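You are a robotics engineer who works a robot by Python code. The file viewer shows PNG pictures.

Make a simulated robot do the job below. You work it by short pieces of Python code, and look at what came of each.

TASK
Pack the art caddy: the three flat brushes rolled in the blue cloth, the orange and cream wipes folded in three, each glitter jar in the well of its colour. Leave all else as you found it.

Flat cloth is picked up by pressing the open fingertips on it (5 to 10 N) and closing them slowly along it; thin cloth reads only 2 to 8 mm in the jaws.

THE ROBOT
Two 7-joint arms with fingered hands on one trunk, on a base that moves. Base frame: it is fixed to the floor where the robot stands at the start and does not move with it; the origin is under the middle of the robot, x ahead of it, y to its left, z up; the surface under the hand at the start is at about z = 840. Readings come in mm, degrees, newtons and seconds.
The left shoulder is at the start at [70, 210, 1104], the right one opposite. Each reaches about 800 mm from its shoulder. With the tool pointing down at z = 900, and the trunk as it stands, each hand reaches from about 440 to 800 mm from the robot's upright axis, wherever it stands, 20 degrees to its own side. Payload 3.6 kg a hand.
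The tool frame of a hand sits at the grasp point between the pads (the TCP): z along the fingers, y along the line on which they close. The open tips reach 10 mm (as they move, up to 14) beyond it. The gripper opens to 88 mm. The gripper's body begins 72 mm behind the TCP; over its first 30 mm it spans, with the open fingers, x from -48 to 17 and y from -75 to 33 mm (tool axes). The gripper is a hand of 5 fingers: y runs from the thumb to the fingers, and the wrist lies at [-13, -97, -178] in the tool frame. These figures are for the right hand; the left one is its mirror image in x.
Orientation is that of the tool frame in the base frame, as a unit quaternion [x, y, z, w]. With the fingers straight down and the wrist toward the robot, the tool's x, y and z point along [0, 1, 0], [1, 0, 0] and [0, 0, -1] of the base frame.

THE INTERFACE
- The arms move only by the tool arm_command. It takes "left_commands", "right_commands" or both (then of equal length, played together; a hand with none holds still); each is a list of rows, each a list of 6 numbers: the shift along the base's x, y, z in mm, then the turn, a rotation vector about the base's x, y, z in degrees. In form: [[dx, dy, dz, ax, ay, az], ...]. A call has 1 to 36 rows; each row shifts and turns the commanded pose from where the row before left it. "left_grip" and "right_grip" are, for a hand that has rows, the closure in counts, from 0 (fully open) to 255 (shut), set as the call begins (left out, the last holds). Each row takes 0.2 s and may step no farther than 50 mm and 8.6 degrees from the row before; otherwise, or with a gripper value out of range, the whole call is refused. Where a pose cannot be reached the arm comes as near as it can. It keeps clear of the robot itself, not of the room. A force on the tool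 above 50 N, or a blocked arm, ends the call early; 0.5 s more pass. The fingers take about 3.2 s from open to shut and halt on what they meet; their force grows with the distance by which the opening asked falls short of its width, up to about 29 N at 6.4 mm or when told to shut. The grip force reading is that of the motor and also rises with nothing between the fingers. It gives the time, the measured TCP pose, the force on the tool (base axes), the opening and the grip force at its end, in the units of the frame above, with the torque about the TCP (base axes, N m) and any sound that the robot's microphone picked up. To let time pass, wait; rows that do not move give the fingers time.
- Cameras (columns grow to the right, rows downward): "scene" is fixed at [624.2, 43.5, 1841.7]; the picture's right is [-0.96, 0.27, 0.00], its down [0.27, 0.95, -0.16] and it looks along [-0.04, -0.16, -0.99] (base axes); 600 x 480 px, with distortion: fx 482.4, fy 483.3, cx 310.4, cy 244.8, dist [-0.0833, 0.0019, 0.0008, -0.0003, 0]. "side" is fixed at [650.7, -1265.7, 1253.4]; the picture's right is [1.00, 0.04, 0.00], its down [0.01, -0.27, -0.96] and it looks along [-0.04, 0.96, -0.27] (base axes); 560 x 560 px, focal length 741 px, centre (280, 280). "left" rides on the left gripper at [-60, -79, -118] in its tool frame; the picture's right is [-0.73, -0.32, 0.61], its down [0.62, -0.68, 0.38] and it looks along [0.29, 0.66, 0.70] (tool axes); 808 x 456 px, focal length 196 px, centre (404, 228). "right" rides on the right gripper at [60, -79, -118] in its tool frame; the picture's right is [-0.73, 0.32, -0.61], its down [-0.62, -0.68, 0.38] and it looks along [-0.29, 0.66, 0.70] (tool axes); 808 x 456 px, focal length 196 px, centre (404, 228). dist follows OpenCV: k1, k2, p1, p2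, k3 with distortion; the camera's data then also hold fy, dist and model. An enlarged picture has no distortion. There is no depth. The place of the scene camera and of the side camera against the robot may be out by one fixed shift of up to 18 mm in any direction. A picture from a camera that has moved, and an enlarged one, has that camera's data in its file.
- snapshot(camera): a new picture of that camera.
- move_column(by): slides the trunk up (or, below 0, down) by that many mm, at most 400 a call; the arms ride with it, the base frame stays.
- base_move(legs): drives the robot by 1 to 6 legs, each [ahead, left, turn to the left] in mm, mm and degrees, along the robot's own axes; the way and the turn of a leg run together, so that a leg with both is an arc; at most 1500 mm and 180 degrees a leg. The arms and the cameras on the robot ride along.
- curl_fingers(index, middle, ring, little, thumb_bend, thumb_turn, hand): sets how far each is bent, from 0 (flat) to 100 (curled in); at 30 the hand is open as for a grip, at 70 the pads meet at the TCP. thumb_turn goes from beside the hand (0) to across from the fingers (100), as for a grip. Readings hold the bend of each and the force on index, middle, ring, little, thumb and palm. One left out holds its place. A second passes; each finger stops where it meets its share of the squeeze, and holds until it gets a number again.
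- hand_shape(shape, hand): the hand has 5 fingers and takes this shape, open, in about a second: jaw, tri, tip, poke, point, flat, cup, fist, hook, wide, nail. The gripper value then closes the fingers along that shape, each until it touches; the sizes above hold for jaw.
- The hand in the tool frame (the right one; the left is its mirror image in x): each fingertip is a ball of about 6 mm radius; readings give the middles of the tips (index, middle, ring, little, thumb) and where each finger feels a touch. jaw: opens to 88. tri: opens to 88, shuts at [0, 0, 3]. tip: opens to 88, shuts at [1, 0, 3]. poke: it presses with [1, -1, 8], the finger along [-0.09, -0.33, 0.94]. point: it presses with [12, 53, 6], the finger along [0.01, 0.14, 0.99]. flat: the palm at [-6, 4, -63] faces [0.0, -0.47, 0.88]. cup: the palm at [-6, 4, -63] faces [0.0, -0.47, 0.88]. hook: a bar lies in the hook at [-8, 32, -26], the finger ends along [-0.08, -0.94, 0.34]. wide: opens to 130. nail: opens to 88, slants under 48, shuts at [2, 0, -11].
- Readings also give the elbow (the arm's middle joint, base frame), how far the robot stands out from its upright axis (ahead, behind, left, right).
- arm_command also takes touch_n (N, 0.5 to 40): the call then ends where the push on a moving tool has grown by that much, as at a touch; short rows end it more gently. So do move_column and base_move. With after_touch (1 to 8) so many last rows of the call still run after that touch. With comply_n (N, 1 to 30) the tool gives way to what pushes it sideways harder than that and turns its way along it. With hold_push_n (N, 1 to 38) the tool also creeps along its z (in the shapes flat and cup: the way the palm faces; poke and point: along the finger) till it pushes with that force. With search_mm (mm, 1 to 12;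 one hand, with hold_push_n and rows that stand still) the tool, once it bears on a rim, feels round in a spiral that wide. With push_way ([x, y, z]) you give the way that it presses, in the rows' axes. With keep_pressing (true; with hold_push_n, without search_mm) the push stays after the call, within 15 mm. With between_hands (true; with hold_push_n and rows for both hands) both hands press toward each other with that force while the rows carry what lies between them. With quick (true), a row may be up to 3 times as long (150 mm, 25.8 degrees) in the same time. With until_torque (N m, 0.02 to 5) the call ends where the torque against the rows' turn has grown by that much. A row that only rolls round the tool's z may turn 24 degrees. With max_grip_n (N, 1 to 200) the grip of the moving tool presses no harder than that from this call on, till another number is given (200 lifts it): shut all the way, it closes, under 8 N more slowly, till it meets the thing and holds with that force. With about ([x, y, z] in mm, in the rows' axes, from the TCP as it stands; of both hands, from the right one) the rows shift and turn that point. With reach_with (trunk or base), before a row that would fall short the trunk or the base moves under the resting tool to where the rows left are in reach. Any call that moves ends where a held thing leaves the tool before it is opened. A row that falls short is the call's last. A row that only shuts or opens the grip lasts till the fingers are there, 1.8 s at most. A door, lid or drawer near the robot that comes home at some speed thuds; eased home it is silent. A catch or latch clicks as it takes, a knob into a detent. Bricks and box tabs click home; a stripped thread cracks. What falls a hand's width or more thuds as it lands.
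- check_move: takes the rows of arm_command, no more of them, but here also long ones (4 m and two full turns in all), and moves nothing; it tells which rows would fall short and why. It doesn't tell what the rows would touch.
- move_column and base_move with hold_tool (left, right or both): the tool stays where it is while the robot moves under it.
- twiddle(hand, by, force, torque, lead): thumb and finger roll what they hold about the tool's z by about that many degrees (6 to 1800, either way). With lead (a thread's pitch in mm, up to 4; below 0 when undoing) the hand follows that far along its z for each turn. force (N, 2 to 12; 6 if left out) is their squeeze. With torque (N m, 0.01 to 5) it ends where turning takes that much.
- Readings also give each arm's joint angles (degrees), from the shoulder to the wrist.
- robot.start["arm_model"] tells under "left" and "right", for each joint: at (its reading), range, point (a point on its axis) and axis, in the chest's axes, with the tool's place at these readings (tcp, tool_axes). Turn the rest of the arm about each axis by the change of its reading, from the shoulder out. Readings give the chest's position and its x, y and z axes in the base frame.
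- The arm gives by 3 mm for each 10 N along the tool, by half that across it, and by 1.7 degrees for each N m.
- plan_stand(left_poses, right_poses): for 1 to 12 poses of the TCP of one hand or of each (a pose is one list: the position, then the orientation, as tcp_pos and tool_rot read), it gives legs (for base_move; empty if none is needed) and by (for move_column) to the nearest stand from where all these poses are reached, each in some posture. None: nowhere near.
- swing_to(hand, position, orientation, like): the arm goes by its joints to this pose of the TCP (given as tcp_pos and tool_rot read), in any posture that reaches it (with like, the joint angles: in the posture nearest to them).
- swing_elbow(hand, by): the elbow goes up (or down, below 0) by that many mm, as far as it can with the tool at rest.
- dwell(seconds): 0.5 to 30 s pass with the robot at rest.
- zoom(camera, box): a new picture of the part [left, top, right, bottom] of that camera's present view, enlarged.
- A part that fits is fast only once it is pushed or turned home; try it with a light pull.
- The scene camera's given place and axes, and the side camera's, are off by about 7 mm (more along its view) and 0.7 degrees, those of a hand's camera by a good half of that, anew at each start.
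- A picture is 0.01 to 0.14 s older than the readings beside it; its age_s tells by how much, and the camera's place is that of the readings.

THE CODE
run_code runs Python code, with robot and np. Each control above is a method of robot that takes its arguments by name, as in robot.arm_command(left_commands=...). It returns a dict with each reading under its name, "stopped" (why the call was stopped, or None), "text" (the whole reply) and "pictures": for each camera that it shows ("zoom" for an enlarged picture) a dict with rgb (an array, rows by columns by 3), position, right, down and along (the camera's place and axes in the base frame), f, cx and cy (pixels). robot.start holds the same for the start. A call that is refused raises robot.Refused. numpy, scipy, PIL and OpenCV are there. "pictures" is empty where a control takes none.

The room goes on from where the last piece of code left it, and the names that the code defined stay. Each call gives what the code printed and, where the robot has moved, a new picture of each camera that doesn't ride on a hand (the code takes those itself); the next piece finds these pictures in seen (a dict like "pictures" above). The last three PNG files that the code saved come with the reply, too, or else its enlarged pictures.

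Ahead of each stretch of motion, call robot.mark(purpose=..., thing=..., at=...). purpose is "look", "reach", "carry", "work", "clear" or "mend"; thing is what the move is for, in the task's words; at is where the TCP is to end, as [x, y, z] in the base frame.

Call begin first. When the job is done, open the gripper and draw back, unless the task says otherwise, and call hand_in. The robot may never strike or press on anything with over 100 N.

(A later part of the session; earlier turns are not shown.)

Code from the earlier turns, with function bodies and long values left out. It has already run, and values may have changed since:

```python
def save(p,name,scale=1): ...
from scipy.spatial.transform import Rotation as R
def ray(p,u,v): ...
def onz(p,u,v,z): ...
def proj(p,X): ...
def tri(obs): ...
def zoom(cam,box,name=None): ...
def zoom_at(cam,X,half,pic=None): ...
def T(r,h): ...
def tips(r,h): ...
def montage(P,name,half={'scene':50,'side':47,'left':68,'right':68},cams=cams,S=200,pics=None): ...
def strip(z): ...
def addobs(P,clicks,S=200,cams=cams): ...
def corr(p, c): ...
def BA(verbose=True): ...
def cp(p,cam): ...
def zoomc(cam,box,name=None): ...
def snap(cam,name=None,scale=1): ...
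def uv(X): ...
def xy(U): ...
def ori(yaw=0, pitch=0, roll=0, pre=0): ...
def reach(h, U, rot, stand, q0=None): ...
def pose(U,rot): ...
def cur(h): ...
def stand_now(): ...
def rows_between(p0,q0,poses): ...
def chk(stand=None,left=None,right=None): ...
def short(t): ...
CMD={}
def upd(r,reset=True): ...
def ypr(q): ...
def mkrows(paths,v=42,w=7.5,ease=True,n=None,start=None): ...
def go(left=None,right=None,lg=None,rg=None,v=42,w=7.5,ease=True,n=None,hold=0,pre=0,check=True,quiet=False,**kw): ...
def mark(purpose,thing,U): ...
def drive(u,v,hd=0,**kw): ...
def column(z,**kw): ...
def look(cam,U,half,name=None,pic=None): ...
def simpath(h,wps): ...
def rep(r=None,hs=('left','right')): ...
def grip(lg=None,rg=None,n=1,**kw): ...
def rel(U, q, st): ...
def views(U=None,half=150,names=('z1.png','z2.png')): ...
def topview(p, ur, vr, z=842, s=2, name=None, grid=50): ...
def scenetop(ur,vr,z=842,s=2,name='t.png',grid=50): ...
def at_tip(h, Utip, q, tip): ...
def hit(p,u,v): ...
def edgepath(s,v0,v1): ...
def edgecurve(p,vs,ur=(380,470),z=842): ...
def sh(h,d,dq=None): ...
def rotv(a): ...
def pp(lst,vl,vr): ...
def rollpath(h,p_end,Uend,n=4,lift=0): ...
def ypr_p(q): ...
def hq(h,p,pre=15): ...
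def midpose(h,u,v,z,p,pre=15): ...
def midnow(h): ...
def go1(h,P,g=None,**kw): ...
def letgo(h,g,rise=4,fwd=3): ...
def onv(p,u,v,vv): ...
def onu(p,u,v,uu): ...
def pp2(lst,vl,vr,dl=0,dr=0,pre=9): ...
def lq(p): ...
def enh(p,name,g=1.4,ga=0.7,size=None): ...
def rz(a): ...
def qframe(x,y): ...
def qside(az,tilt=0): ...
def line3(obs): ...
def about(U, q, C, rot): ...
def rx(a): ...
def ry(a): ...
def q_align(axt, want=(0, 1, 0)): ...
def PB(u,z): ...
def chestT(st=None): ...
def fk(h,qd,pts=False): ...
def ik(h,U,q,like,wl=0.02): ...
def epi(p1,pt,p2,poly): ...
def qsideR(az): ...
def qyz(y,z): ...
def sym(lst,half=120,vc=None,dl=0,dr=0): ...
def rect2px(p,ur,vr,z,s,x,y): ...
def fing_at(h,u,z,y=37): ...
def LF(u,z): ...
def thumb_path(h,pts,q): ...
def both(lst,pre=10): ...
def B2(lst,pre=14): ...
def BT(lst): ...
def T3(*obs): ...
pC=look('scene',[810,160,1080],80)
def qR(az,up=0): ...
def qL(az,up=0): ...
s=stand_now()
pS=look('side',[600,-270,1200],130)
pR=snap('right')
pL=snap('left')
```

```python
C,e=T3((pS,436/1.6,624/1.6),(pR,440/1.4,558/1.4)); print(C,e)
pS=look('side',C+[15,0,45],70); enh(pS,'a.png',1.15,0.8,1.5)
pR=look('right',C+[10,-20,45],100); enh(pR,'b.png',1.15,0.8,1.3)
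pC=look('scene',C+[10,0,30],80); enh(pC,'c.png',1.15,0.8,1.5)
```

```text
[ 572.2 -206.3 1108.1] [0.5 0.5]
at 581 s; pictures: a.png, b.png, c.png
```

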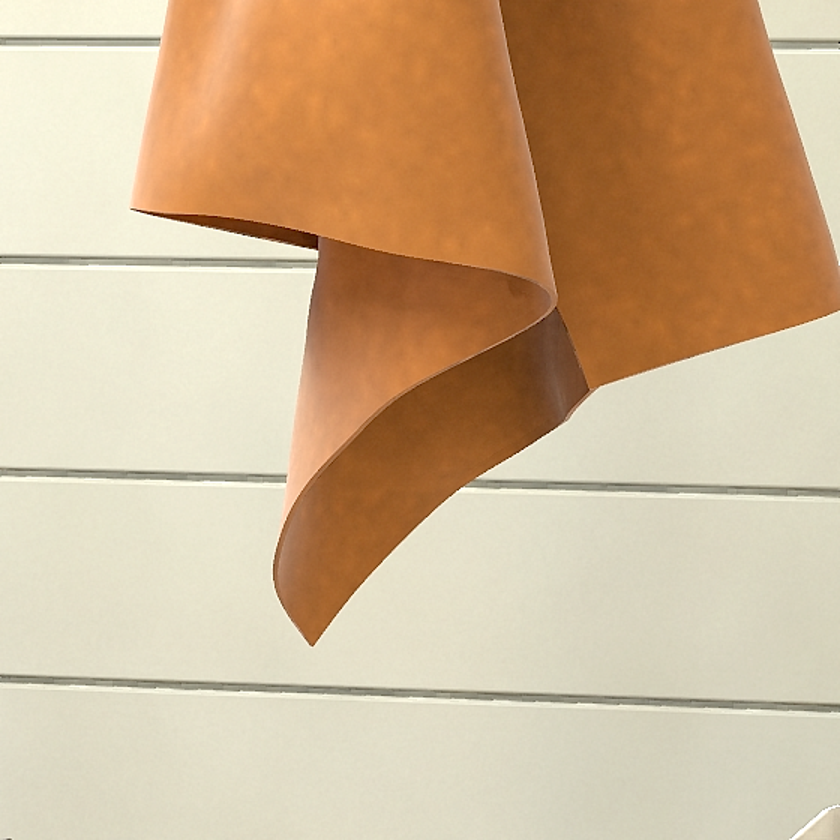

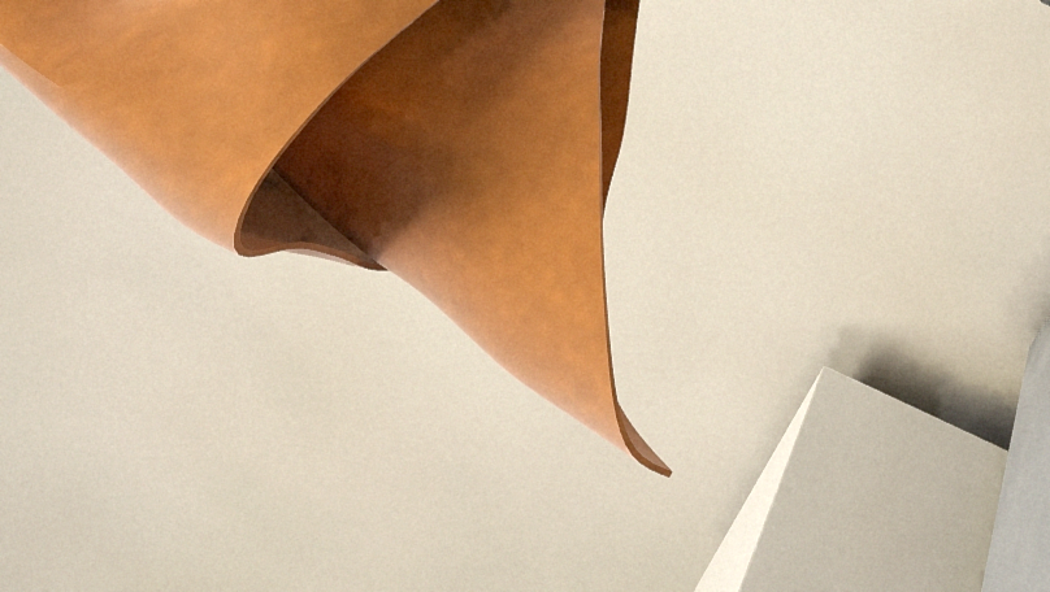

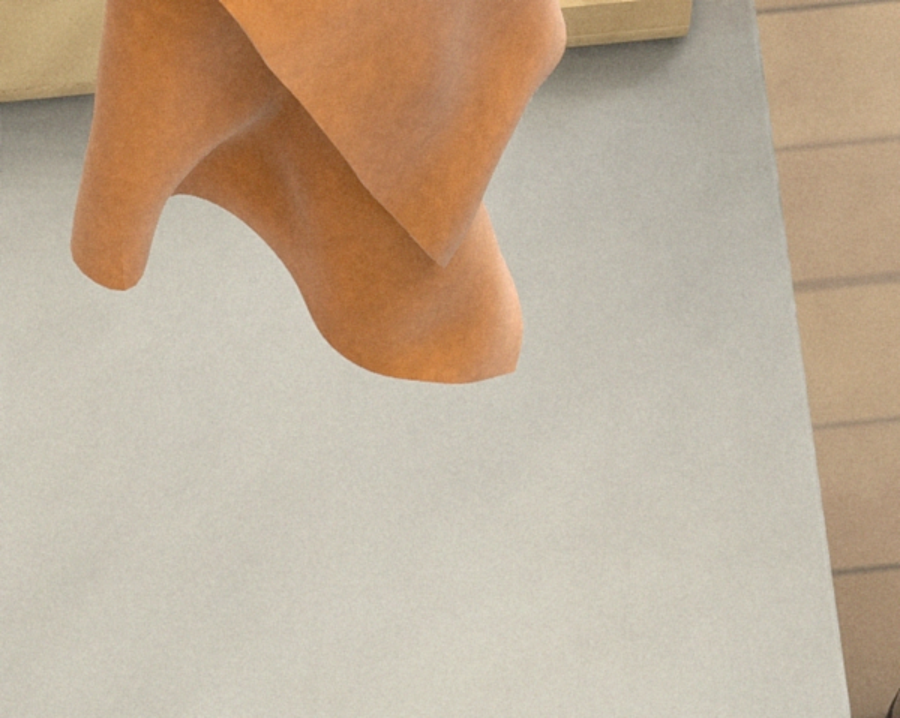

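```python
print(T3((pS,312/1.5,646/1.5),(pR,670/1.3,474/1.3)), T3((pS,312/1.5,646/1.5),(pR,670/1.3,474/1.3),(pC,515/1.5,372/1.5)))
polyR=np.array([(670,474),(645,465),(625,445),(616,405),(607,320),(603,230),(603,100),(603,0)])/1.3
for pt in [(290,618),(274,575),(290,515),(335,455),(400,397),(480,355)]:
    print(pt,epi(pS,np.array(pt)/1.5,pR,polyR))
polyC=np.array([(515,372),(460,383),(385,377),(335,348),(305,300),(275,250),(230,210),(180,195)])/1.5
for pt in [(335,618),(370,577),(410,535),(460,488),(520,450)]:
    print(pt,epi(pS,np.array(pt)/1.5,pC,polyC))
```

```text
(array([ 565.7, -221.8, 1105.8]), array([0.4, 0.4])) (array([ 564.9, -220.2, 1105.5]), array([0.4, 1.5, 1.6]))
(290, 618) (0.04489068476981907, array([ 562.9, -227.5, 1112.9]), array([492.3, 353.8]))
(274, 575) (0.008461162945638085, array([ 564.1, -241. , 1123.8]), array([473.2, 305. ]))
(290, 515) (0.048595526047483024, array([ 574.5, -260.1, 1138.8]), array([465.1, 204.6]))
(335, 455) (0.002821388733457581, array([ 588.7, -273.2, 1152.6]), array([463.8, 111.9]))
(400, 397) (0.02655921719543249, array([ 604.6, -280. , 1165. ]), array([463.8,  38.5]))
(480, 355) (0.006293536072748268, array([ 619.5, -274.1, 1172.9]), array([463.8,   7.7]))
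(335, 618) (0.17714626032630593, array([ 568.9, -215.9, 1111.5]), array([332.3, 250.2]))
(370, 577) (0.01859588735765428, array([ 575.7, -210.9, 1119.9]), array([317.7, 253.1]))
(410, 535) (0.2161611443784108, array([ 583.2, -206.2, 1128.6]), array([301.7, 254.9]))
(460, 488) (0.07320564830825602, array([ 593.9, -203.1, 1138.5]), array([276.7, 252.9]))
(520, 450) (0.08869692628987616, array([ 608.1, -204.9, 1147.1]), array([241.7, 242.6]))
at 581 s; pictures: none, as the robot has not moved
```

```python
q=qR(60,42); P=np.array([570,-227,1129.]); zt=uv(q.apply([0,0,1]))
mark('reach','orange wipe corner',P)
r=go(right=[(P-55*zt,qR(60,40)),(P,q)],v=22)
pS=look('side',P,70); enh(pS,'a.png',1.15,0.8,1.5)
pR=look('right',P,90); enh(pR,'b.png',1.15,0.8,1.3)
pC=look('scene',P,70); enh(pC,'c.png',1.15,0.8,1.5)
```

```text
>> stops so far 1, the hardest at 97 N
R t=584.9 uv [ 568.5 -228.8 1128.6] ypr [-30.   -0.  131.8] F [-3.7 -0.4 -0.4] w 41.8 g 0.1 ff [0.0, 0.0, 0.0, 0.0, 0.1, 0.1] q [11, 0, -44, 98, 62, 32, 51] elz 949.0
at 585 s; pictures: scene, side, a.png, b.png, c.png
```

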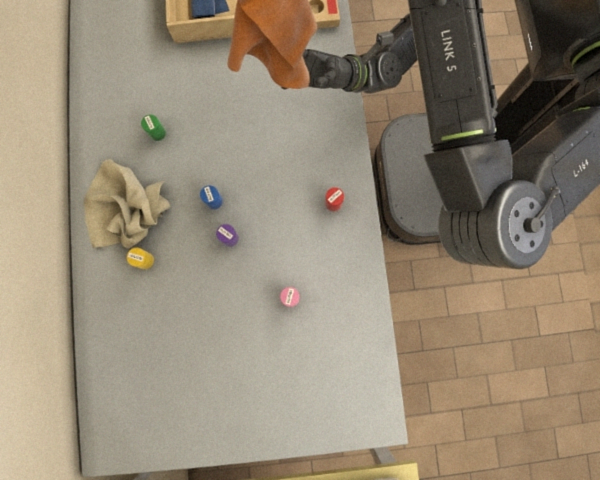

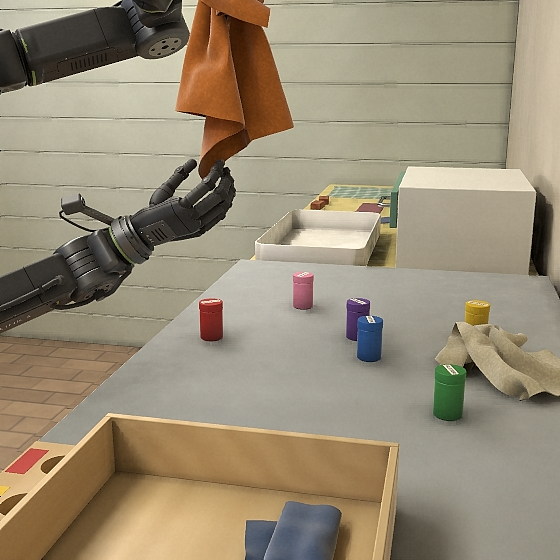

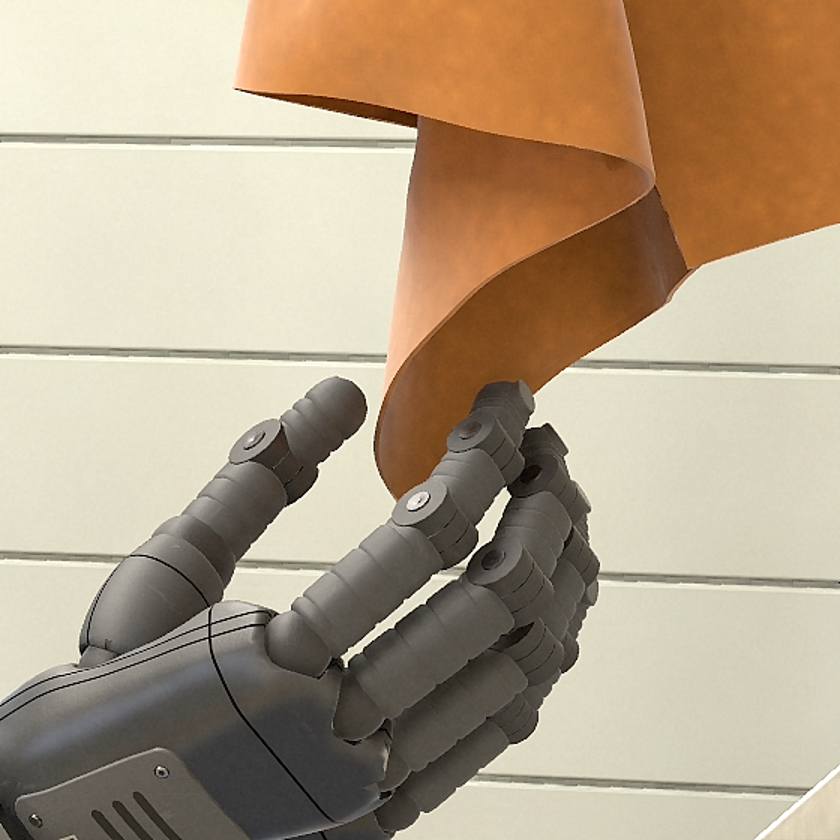

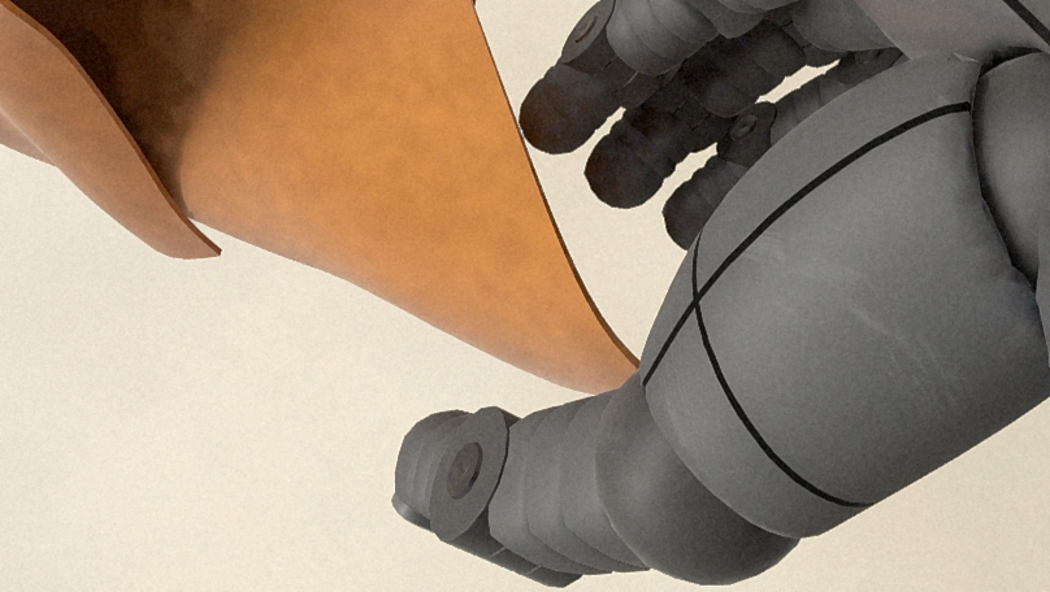

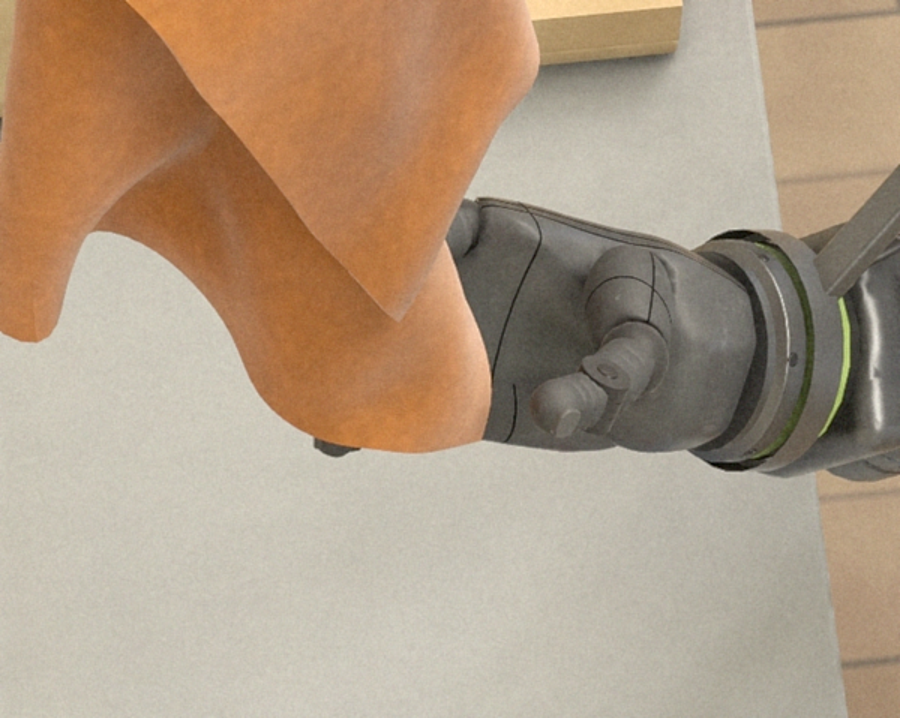

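```python
P2=P+[2,2,2]
r=go(right=[(P2,q)],rg=255,max_grip_n=7,n=3,hold=9)
pS=look('side',P,70); enh(pS,'a.png',1.15,0.8,1.5)
pR=look('right',P,90); enh(pR,'b.png',1.15,0.8,1.3)
pC=look('scene',P,70); enh(pC,'c.png',1.15,0.8,1.5)
```

```text
>> left_mean force [-0.29, 0.4, -0.99]
  >> right_mean force [-3.38, 0.77, -0.3]
  >> stops so far 1, the hardest at 97 N
R t=589.3 uv [ 570.7 -227.4 1130.5] ypr [-30.    0.  131.7] F [-3.2 -0.1 -0.7] w 0.0 g 7.2 ff [0.0, 0.0, 0.1, 0.1, 0.0, 0.0] q [11, -1, -44, 98, 62, 32, 51] elz 950.0
at 589 s; pictures: scene, side, a.png, b.png, c.png
```

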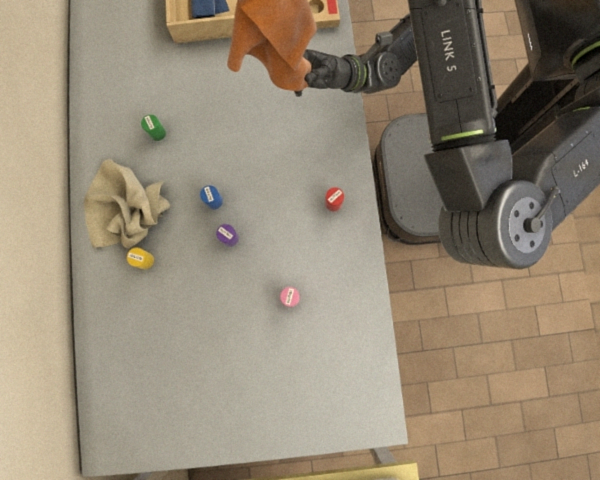

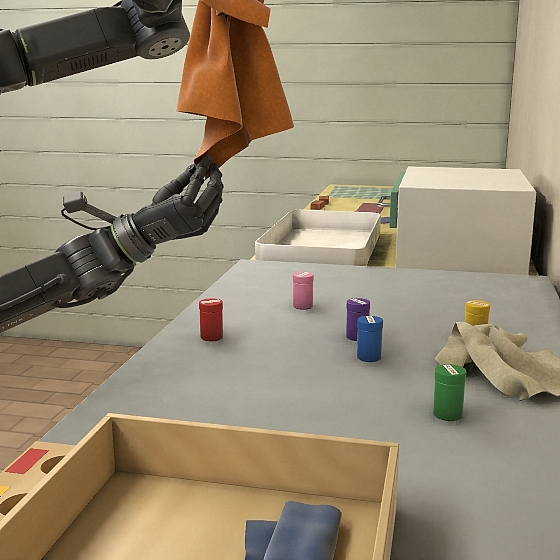

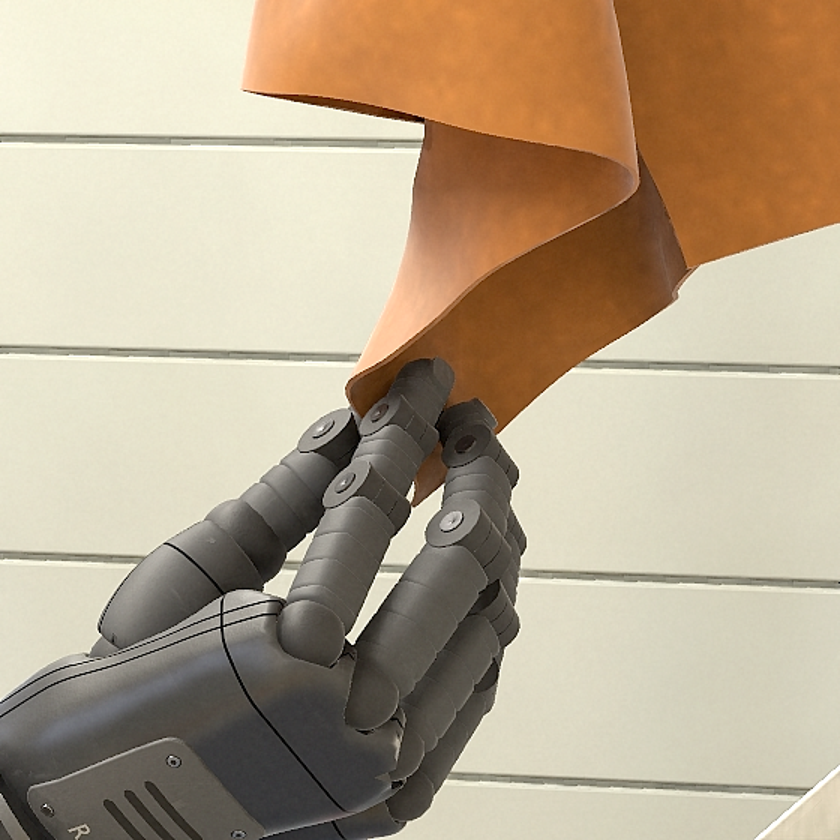

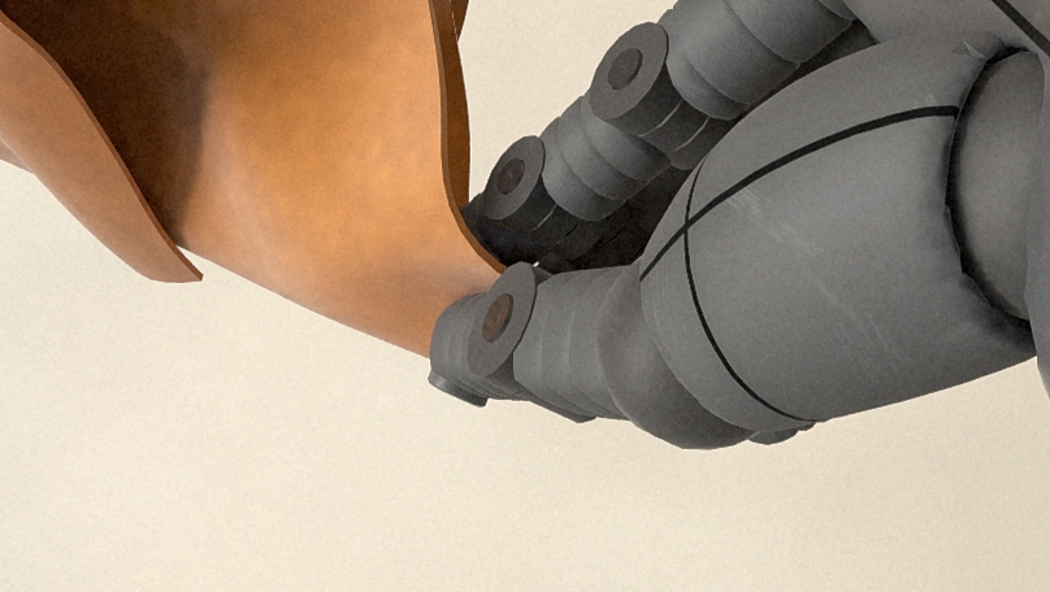

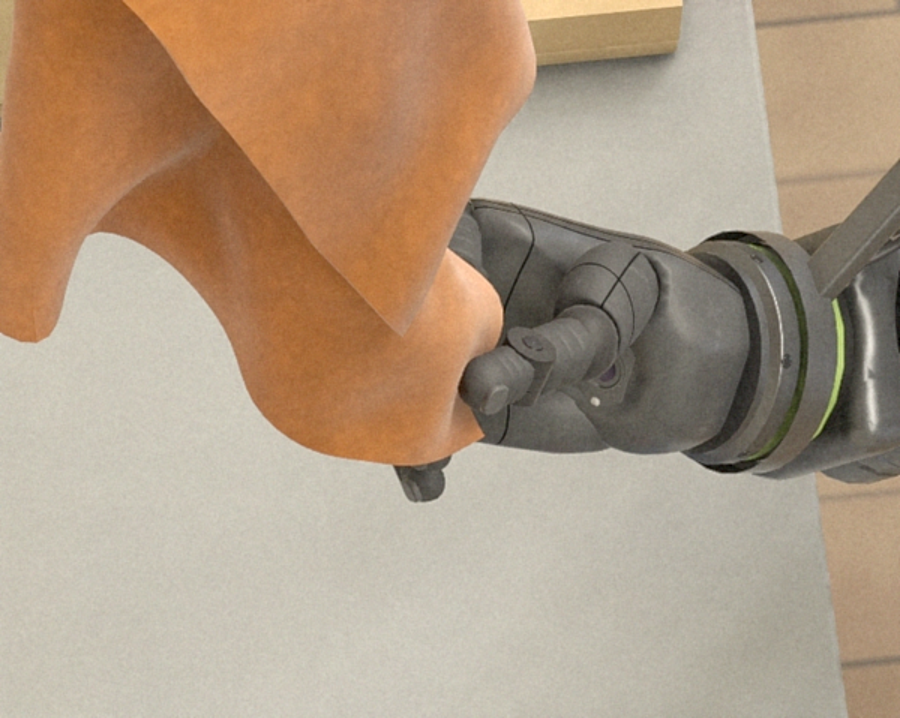

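```python
from scipy.spatial.transform import Slerp
def sl(q0,q1,t): return Slerp([0,1],R.concatenate([q0,q1]))(t)
q0=CMD['right'][1]; q1=ori(20,-35)
mark('work','orange wipe',[600,-335,1275])
r=grip(rg=255,max_grip_n=12,n=1)
Lp=[([630,-165,1300],ori(-25,-35)),([625,-135,1225],ori(-30,-30)),([610,-175,1160],ori(-35,-25))]
Rp=[([575,-270,1142],sl(q0,q1,0.3)),([590,-315,1205],sl(q0,q1,0.68)),([600,-335,1275],q1)]
print(short(chk(None,left=[(np.array(a,float),b) for a,b in Lp],right=[(np.array(a,float),b) for a,b in Rp])))
r=go(left=Lp,right=Rp,v=22,w=6.5)
pS=look('side',[600,-280,1150],170); enh(pS,'a.png',1.15,0.8,1.5)
```

```text
>> left_mean force [-0.25, 0.39, -1.02]
  >> right_mean force [-3.36, 0.76, -0.28]
  >> stops so far 1, the hardest at 97 N
R t=589.9 uv [ 570.7 -227.4 1130.5] ypr [-30.    0.  131.7] F [-3.7  0.1  0.1] w 0.0 g 12.2 ff [0.0, 0.0, 0.0, 0.0, 0.1, 0.1] q [11, -1, -44, 98, 62, 32, 51] elz 950.0
every row is in reach
  >> stops so far 1, the hardest at 97 N
L t=595.4 uv [ 608.  -177.8 1160.9] ypr [-35.  -25.    0.1] F [ 0.5 -0.8  0.5] w 0.0 g 10.9 ff [0.0, 0.0, 0.0, 0.0, 0.1, 0.0] q [87, 62, -80, 122, 59, -43, 39] elz 1244.0
R t=595.4 uv [ 598.8 -337.6 1275. ] ypr [ 19.7 -35.    0.1] F [ 0.   1.  -2.3] w 0.0 g 12.1 ff [0.1, 0.1, 0.0, 0.1, 0.0, 0.0] q [84, 35, -58, 124, 37, -81, 59] elz 1232.1
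at 596 s; pictures: scene, side, a.png
```

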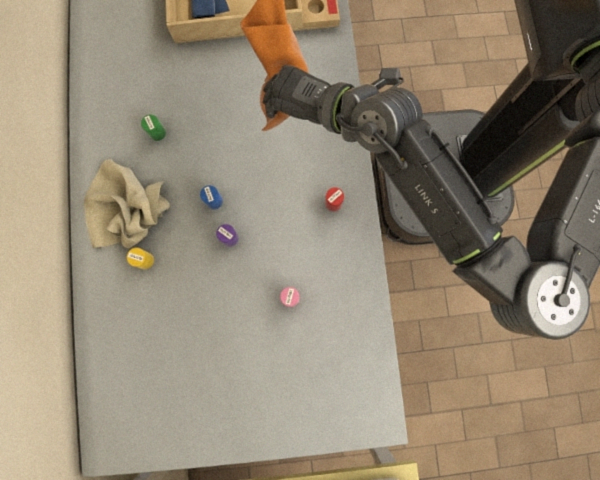

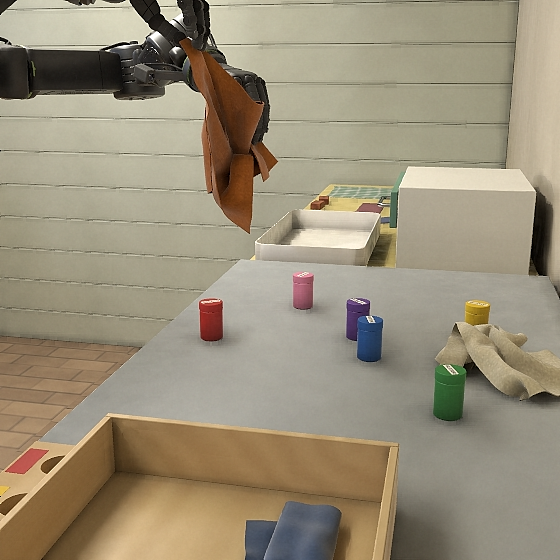

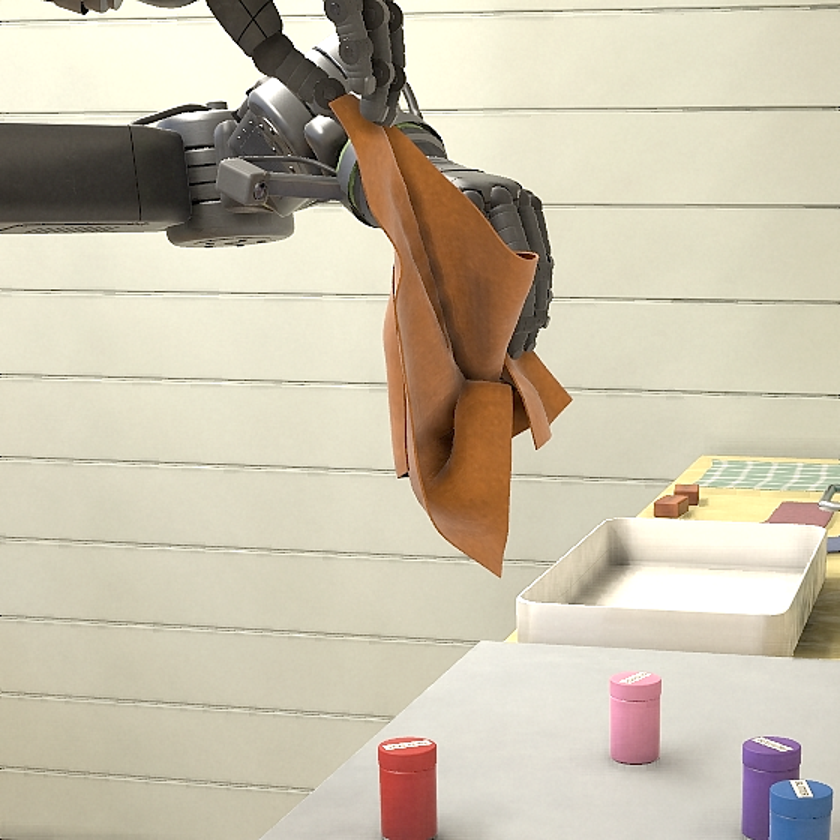

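```python
mark('clear','orange wipe',[590,-120,1140])
r=go(left=[([605,-160,1185],ori(-35,-25)),([590,-110,1160],sl(ori(-35,-25),qL(-75,0),0.35))],lg=110,pre=5,v=20)
robot.dwell(seconds=1.0)
pS=look('side',[600,-330,1110],150); enh(pS,'a.png',1.15,0.8,1.5)
pL=snap('left'); enh(pL,'b.png',1.1,0.8,1.4)
pR=snap('right'); enh(pR,'c.png',1.1,0.8,1.4)
```

```text
>> stops so far 1, the hardest at 97 N
L t=600.6 uv [ 589.2 -113.8 1160.3] ypr [-12.7 -26.  -35. ] F [-0.4  0.   0.2] w 52.0 g 0.1 ff [0.0, 0.1, 0.1, 0.0, 0.0, 0.0] q [78, 78, -77, 120, 87, -21, 35] elz 1234.0
at 603 s; pictures: scene, side, a.png, b.png, c.png
```

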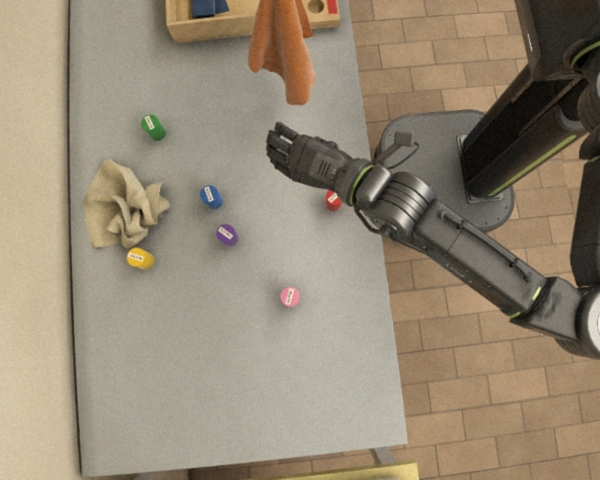

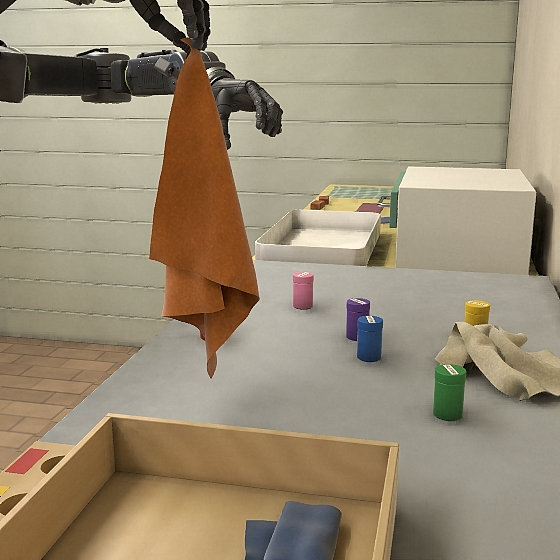

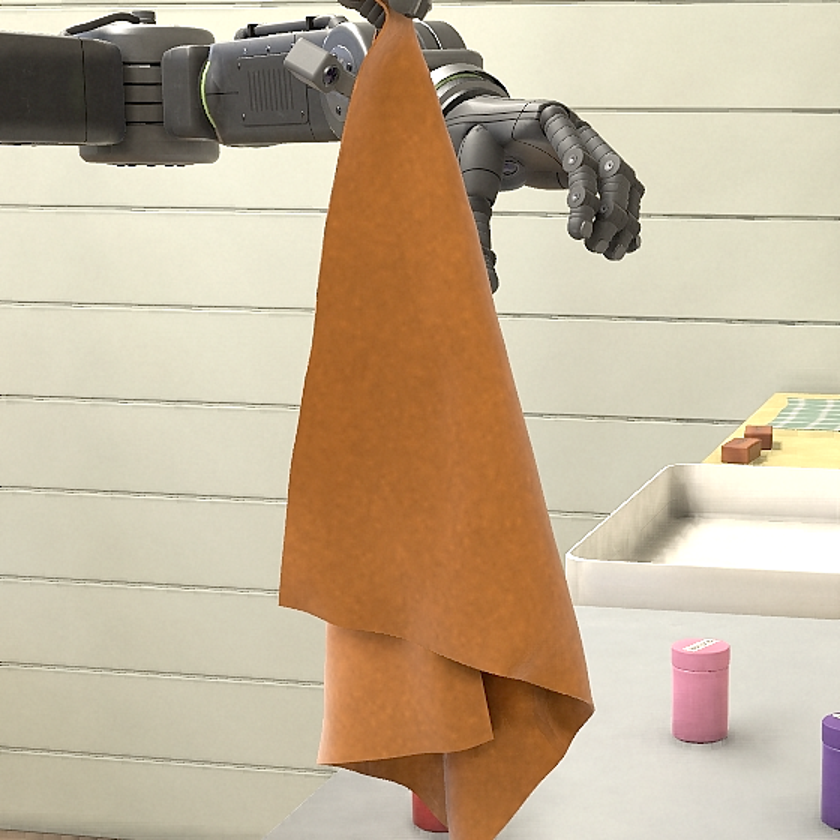

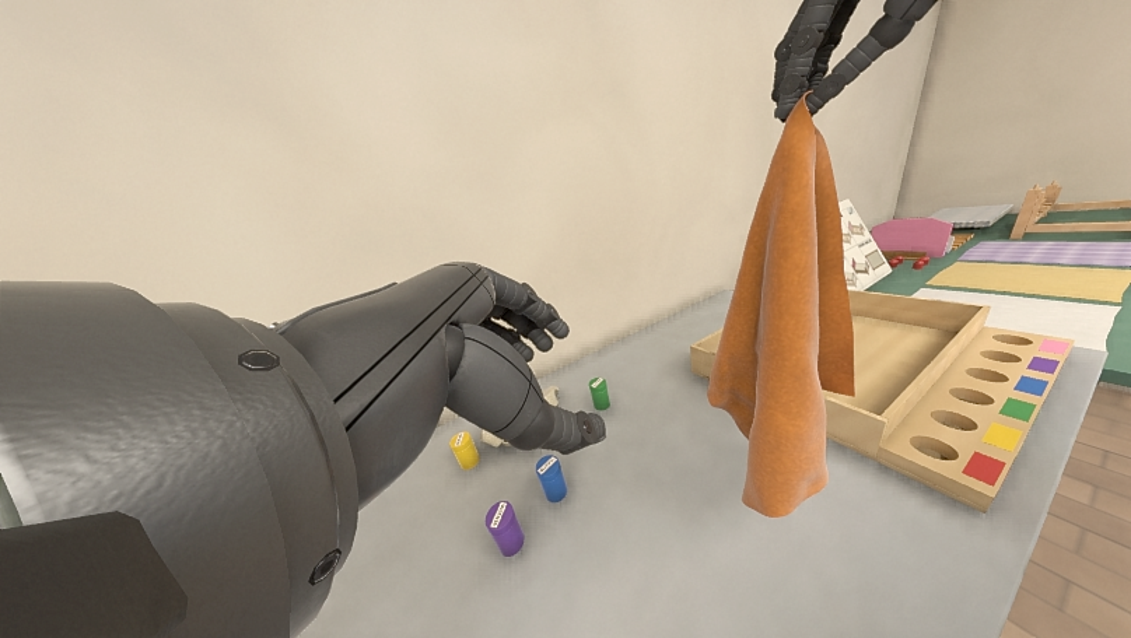

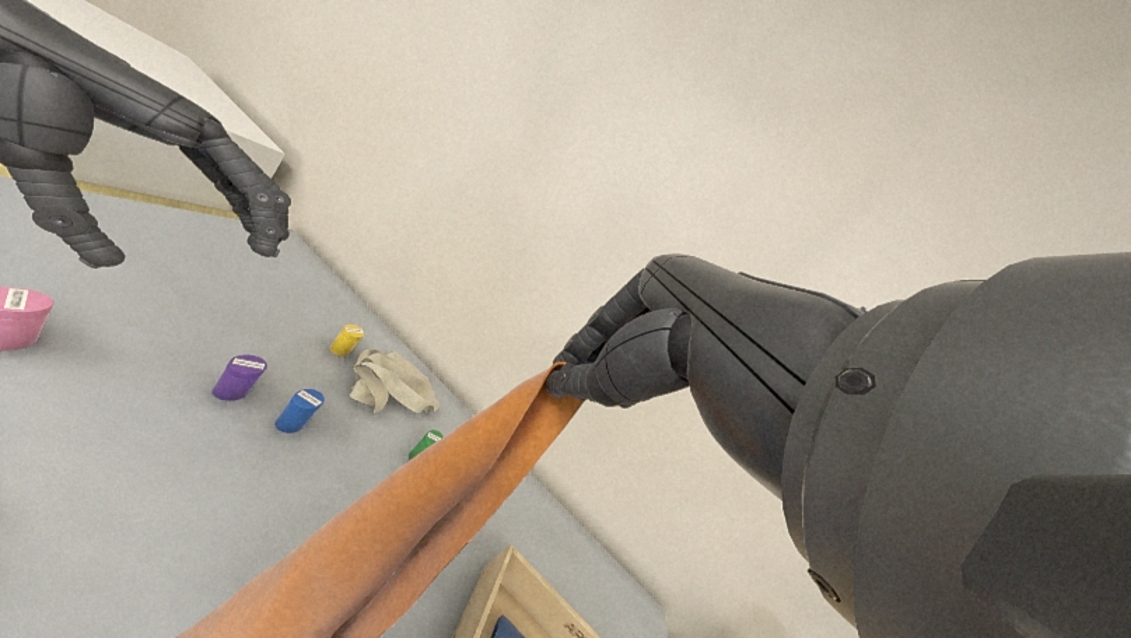

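```python
upd(robot.snapshot(camera='side'),False) if False else None
pS=look('side',[600,-330,980],100); enh(pS,'a.png',1.15,0.8,1.5)
pL=look('left',[590,-320,1000],130); enh(pL,'b.png',1.15,0.8,1.3)
pR=look('right',[590,-320,1000],150); enh(pR,'c.png',1.15,0.8,1.3)
```

```text
at 607 s; pictures: a.png, b.png, c.png
```

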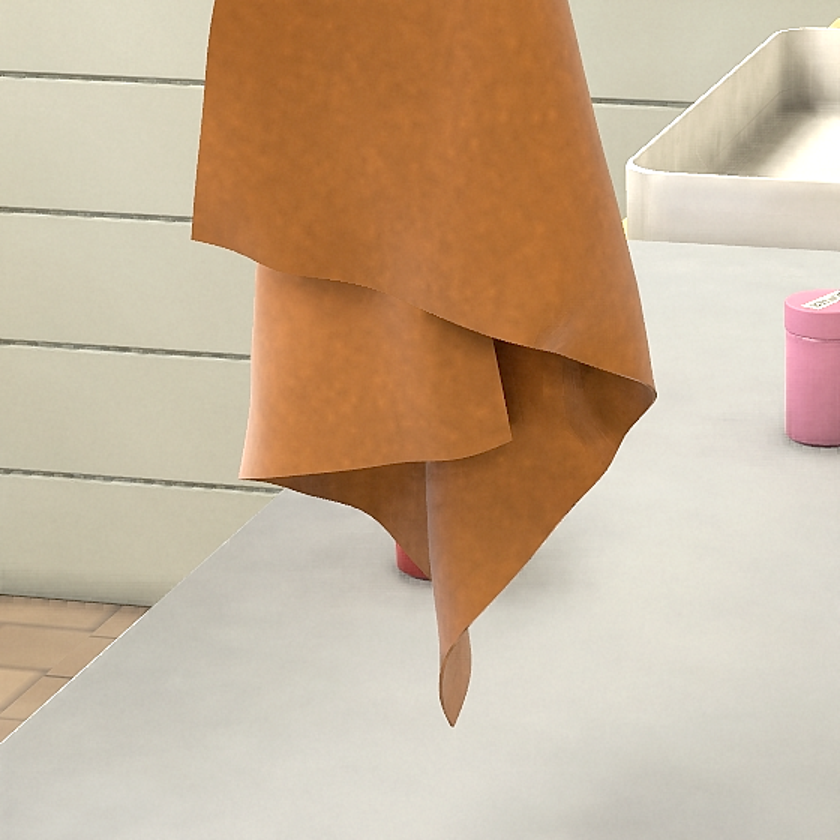

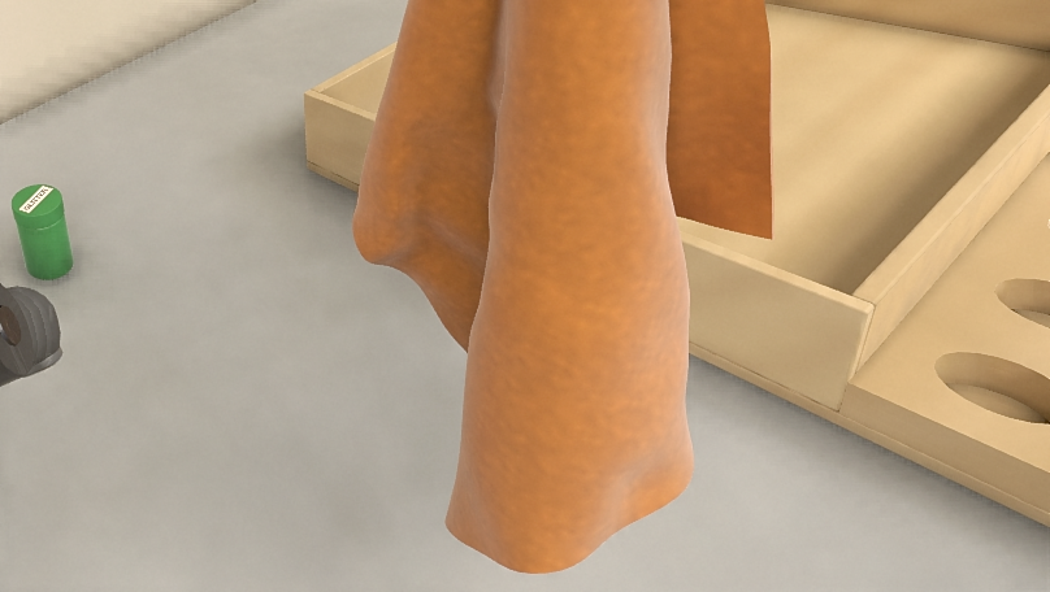

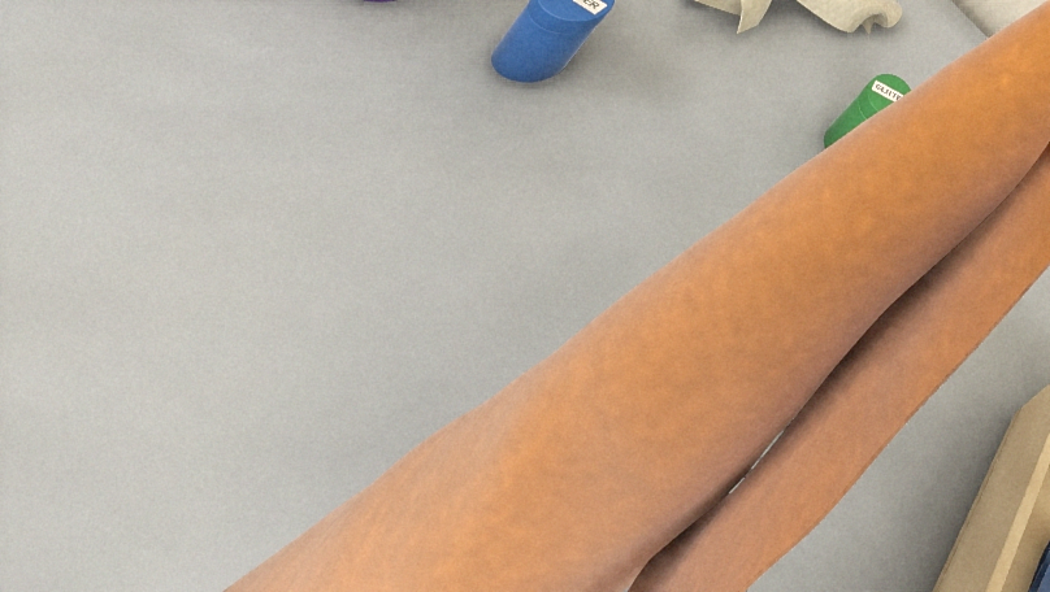

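```python
B,e=T3((pS,192/1.5,239/1.5),(pL,772/1.3,238/1.3)); H=cur('right')[0]
print('B',B,e,np.linalg.norm(B-H))
print('pleat near',T3((pS,240/1.5,479/1.5),(pL,692/1.3,480/1.3)))
print('pleat far',T3((pS,657/1.5,396/1.5),(pL,355/1.3,235/1.3)))
for v in (-290,-310,-330,-350):
    D=onv(pS,511/1.5,440/1.5,v); A=onv(pS,452/1.5,727/1.5,v)
    print(v,'D',D,np.linalg.norm(D-H),'A',A,np.linalg.norm(A-H))
pC=look('scene',[590,-300,980],80); enh(pC,'c.png',1.15,0.8,1.5)
```

```text
B [ 542.5 -355.7 1036.7] [0.8 0.8] 245.74039255275918
pleat near (array([ 539.8, -323.1,  956.4]), array([1., 1.]))
pleat far (array([ 662.4, -319.3,  987.6]), array([2.9, 2.9]))
-290 D [ 613.4 -290.   963. ] 316.10592411133524 A [ 592.7 -290.   869.6] 408.435297640099
-310 D [ 619.4 -310.   969.7] 307.38078320525966 A [ 599.3 -310.   878.5] 397.62414662148814
-330 D [ 625.5 -330.   976.5] 300.0112998905277 A [ 605.8 -330.   887.5] 387.8613112503457
-350 D [ 631.5 -350.   983.2] 294.0994012109798 A [ 612.4 -350.   896.4] 379.2277636506441
at 607 s; pictures: c.png
```

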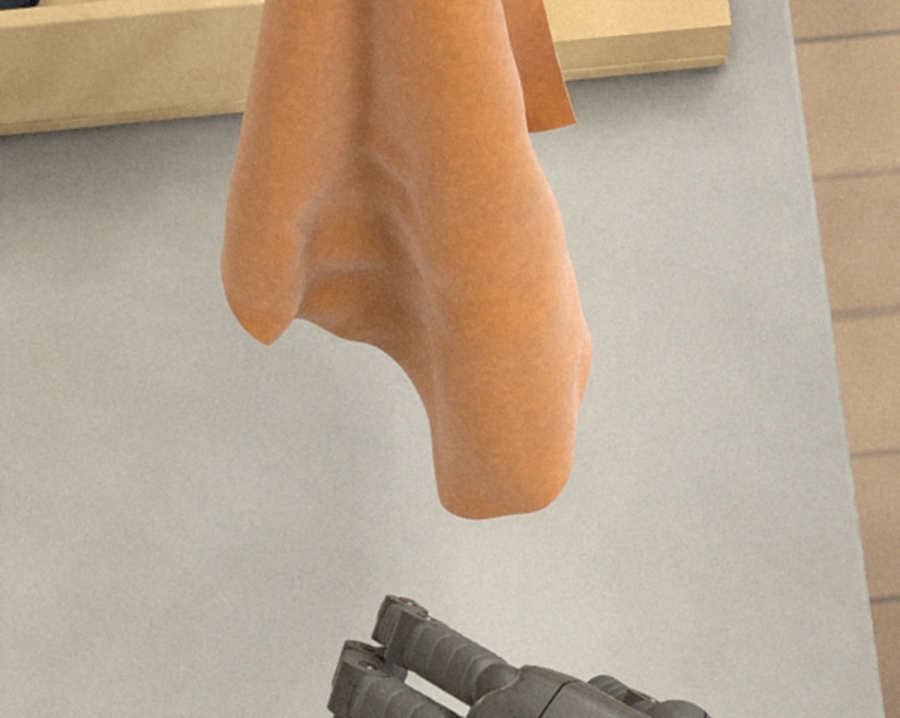

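```python
polyL=np.array([(772,238),(720,227),(678,217)])/1.3
for pt in [(215,245),(240,256),(270,270)]: print(epi(pS,np.array(pt)/1.5,pL,polyL))
print(epi(pS,np.array((200,140))/1.5,pL,np.array([(772,238),(771,40)])/1.3))
print([ (j['range']) for j in robot.start['arm_model']['left']['joints']] if 'joints' in robot.start['arm_model']['left'] else robot.start['arm_model']['left'].keys())
A_=lambda *x: np.array(x,float)
for yw,az in ((-15,-35),(-30,-50),(-40,-60)):
    Hn=A_(640,-340,1290); Bn=Hn+R.from_euler('z',yw-20,degrees=True).apply(B-H)
    ql=qL(az,15); zt=uv(ql.apply([0,0,1]))
    print(yw,az,Bn,short(chk(None,left=[(Bn-55*zt+[0,0,18],ql),(Bn+18*zt+[0,0,18],ql),(A_(620,-180,1150),ori(-40,-30)),(A_(640,-180,1230),ori(-15,-30))],right=[(Hn,ori(yw,-42)),(Hn,ori(yw,-42)),(A_(640,-380,1260),ori(30,-35)),(A_(640,-410,1230),ori(80,-45))])))
```

```text
(0.09239168782441774, array([ 549.9, -355.4, 1035.3]), array([565.8, 177.2]))
(0.0812743744489542, array([ 557.3, -356.5, 1032.9]), array([544.2, 172.3]))
(0.5635644364327657, array([ 566. , -358.3, 1029.9]), array([521.5, 166.9]))
(0.4062205711079378, array([ 534.6, -326.8, 1057.9]), array([593.8, 183.1]))
dict_keys(['at', 'range', 'point', 'axis', 'slides', 'tcp', 'tool_axes'])
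-15 -35 [ 583.4 -322.7 1051.5] left hand would fall short: row 1, 2 (row 1: joint 7 at its end (1 is at the shoulder); short by 5.0 mm and 2.0 degrees; another posture of the arm reaches the last pose;
-30 -50 [ 589.8 -308.6 1051.5] every row is in reach
-40 -60 [ 596.  -300.4 1051.5] every row is in reach
at 607 s; pictures: scene, side
```

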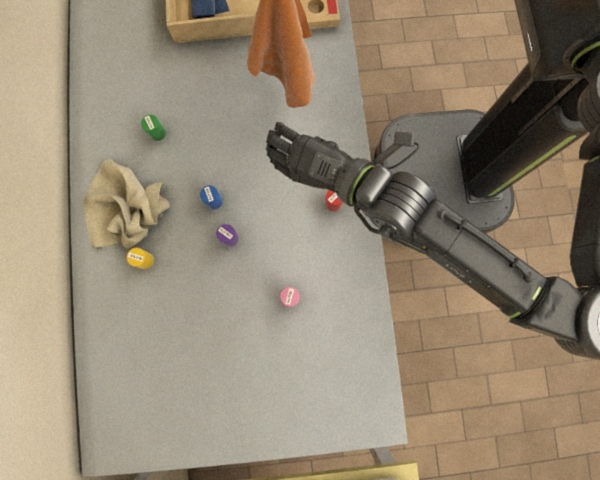

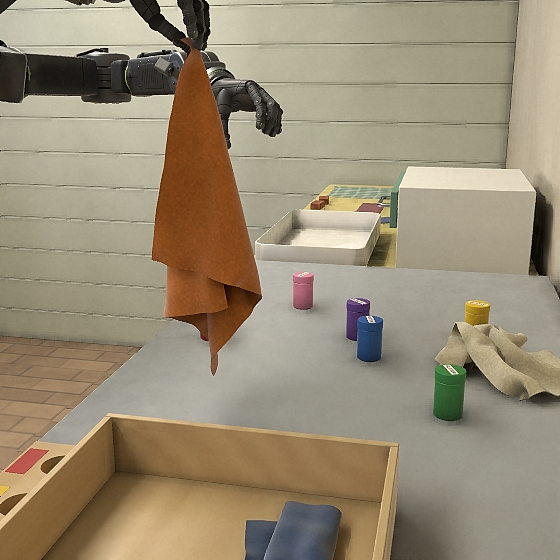

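```python
Hn=A_(635,-345,1300); yw=-35
Bn=Hn+R.from_euler('z',yw-20,degrees=True).apply(B-H)
ql=qL(-62,-5); zt=uv(ql.apply([0,0,1]))
mark('reach','orange wipe second corner',Bn+18*zt+[0,0,16])
r=go(left=[(Bn-55*zt+[0,0,16],ql)],right=[(Hn,ori(yw,-38))],lg=175,v=16,w=4.5,hold=6)
pS=look('side',Bn,80); enh(pS,'a.png',1.15,0.8,1.5)
pL=look('left',Bn,130); enh(pL,'b.png',1.15,0.8,1.3)
print(Bn)
```

```text
>> left_mean force [-2.02, -0.4, 1.62]
  >> right_mean force [-1.78, -1.06, -1.05]
  >> stops so far 1, the hardest at 97 N
L t=611.5 uv [ 560.3 -264.4 1082.5] ypr [ 27.9   0.  -84.9] F [-1.8 -0.6  1.7] w 28.9 g 0.1 ff [0.0, 0.0, 0.0, 0.1, 0.0, 0.1] q [15, 37, -42, 131, -17, -42, 139] elz 1005.0
R t=611.5 uv [ 633.2 -346.8 1300.3] ypr [-35.2 -38.2   0.2] F [-1.6 -1.1 -1. ] w 0.0 g 12.8 ff [0.0, 0.0, 0.0, 0.0, 0.1, 0.1] q [151, -6, -134, 96, 83, -81, 119] elz 1501.0
[ 587.7 -309.4 1061.5]
at 612 s; pictures: scene, side, a.png, b.png
```

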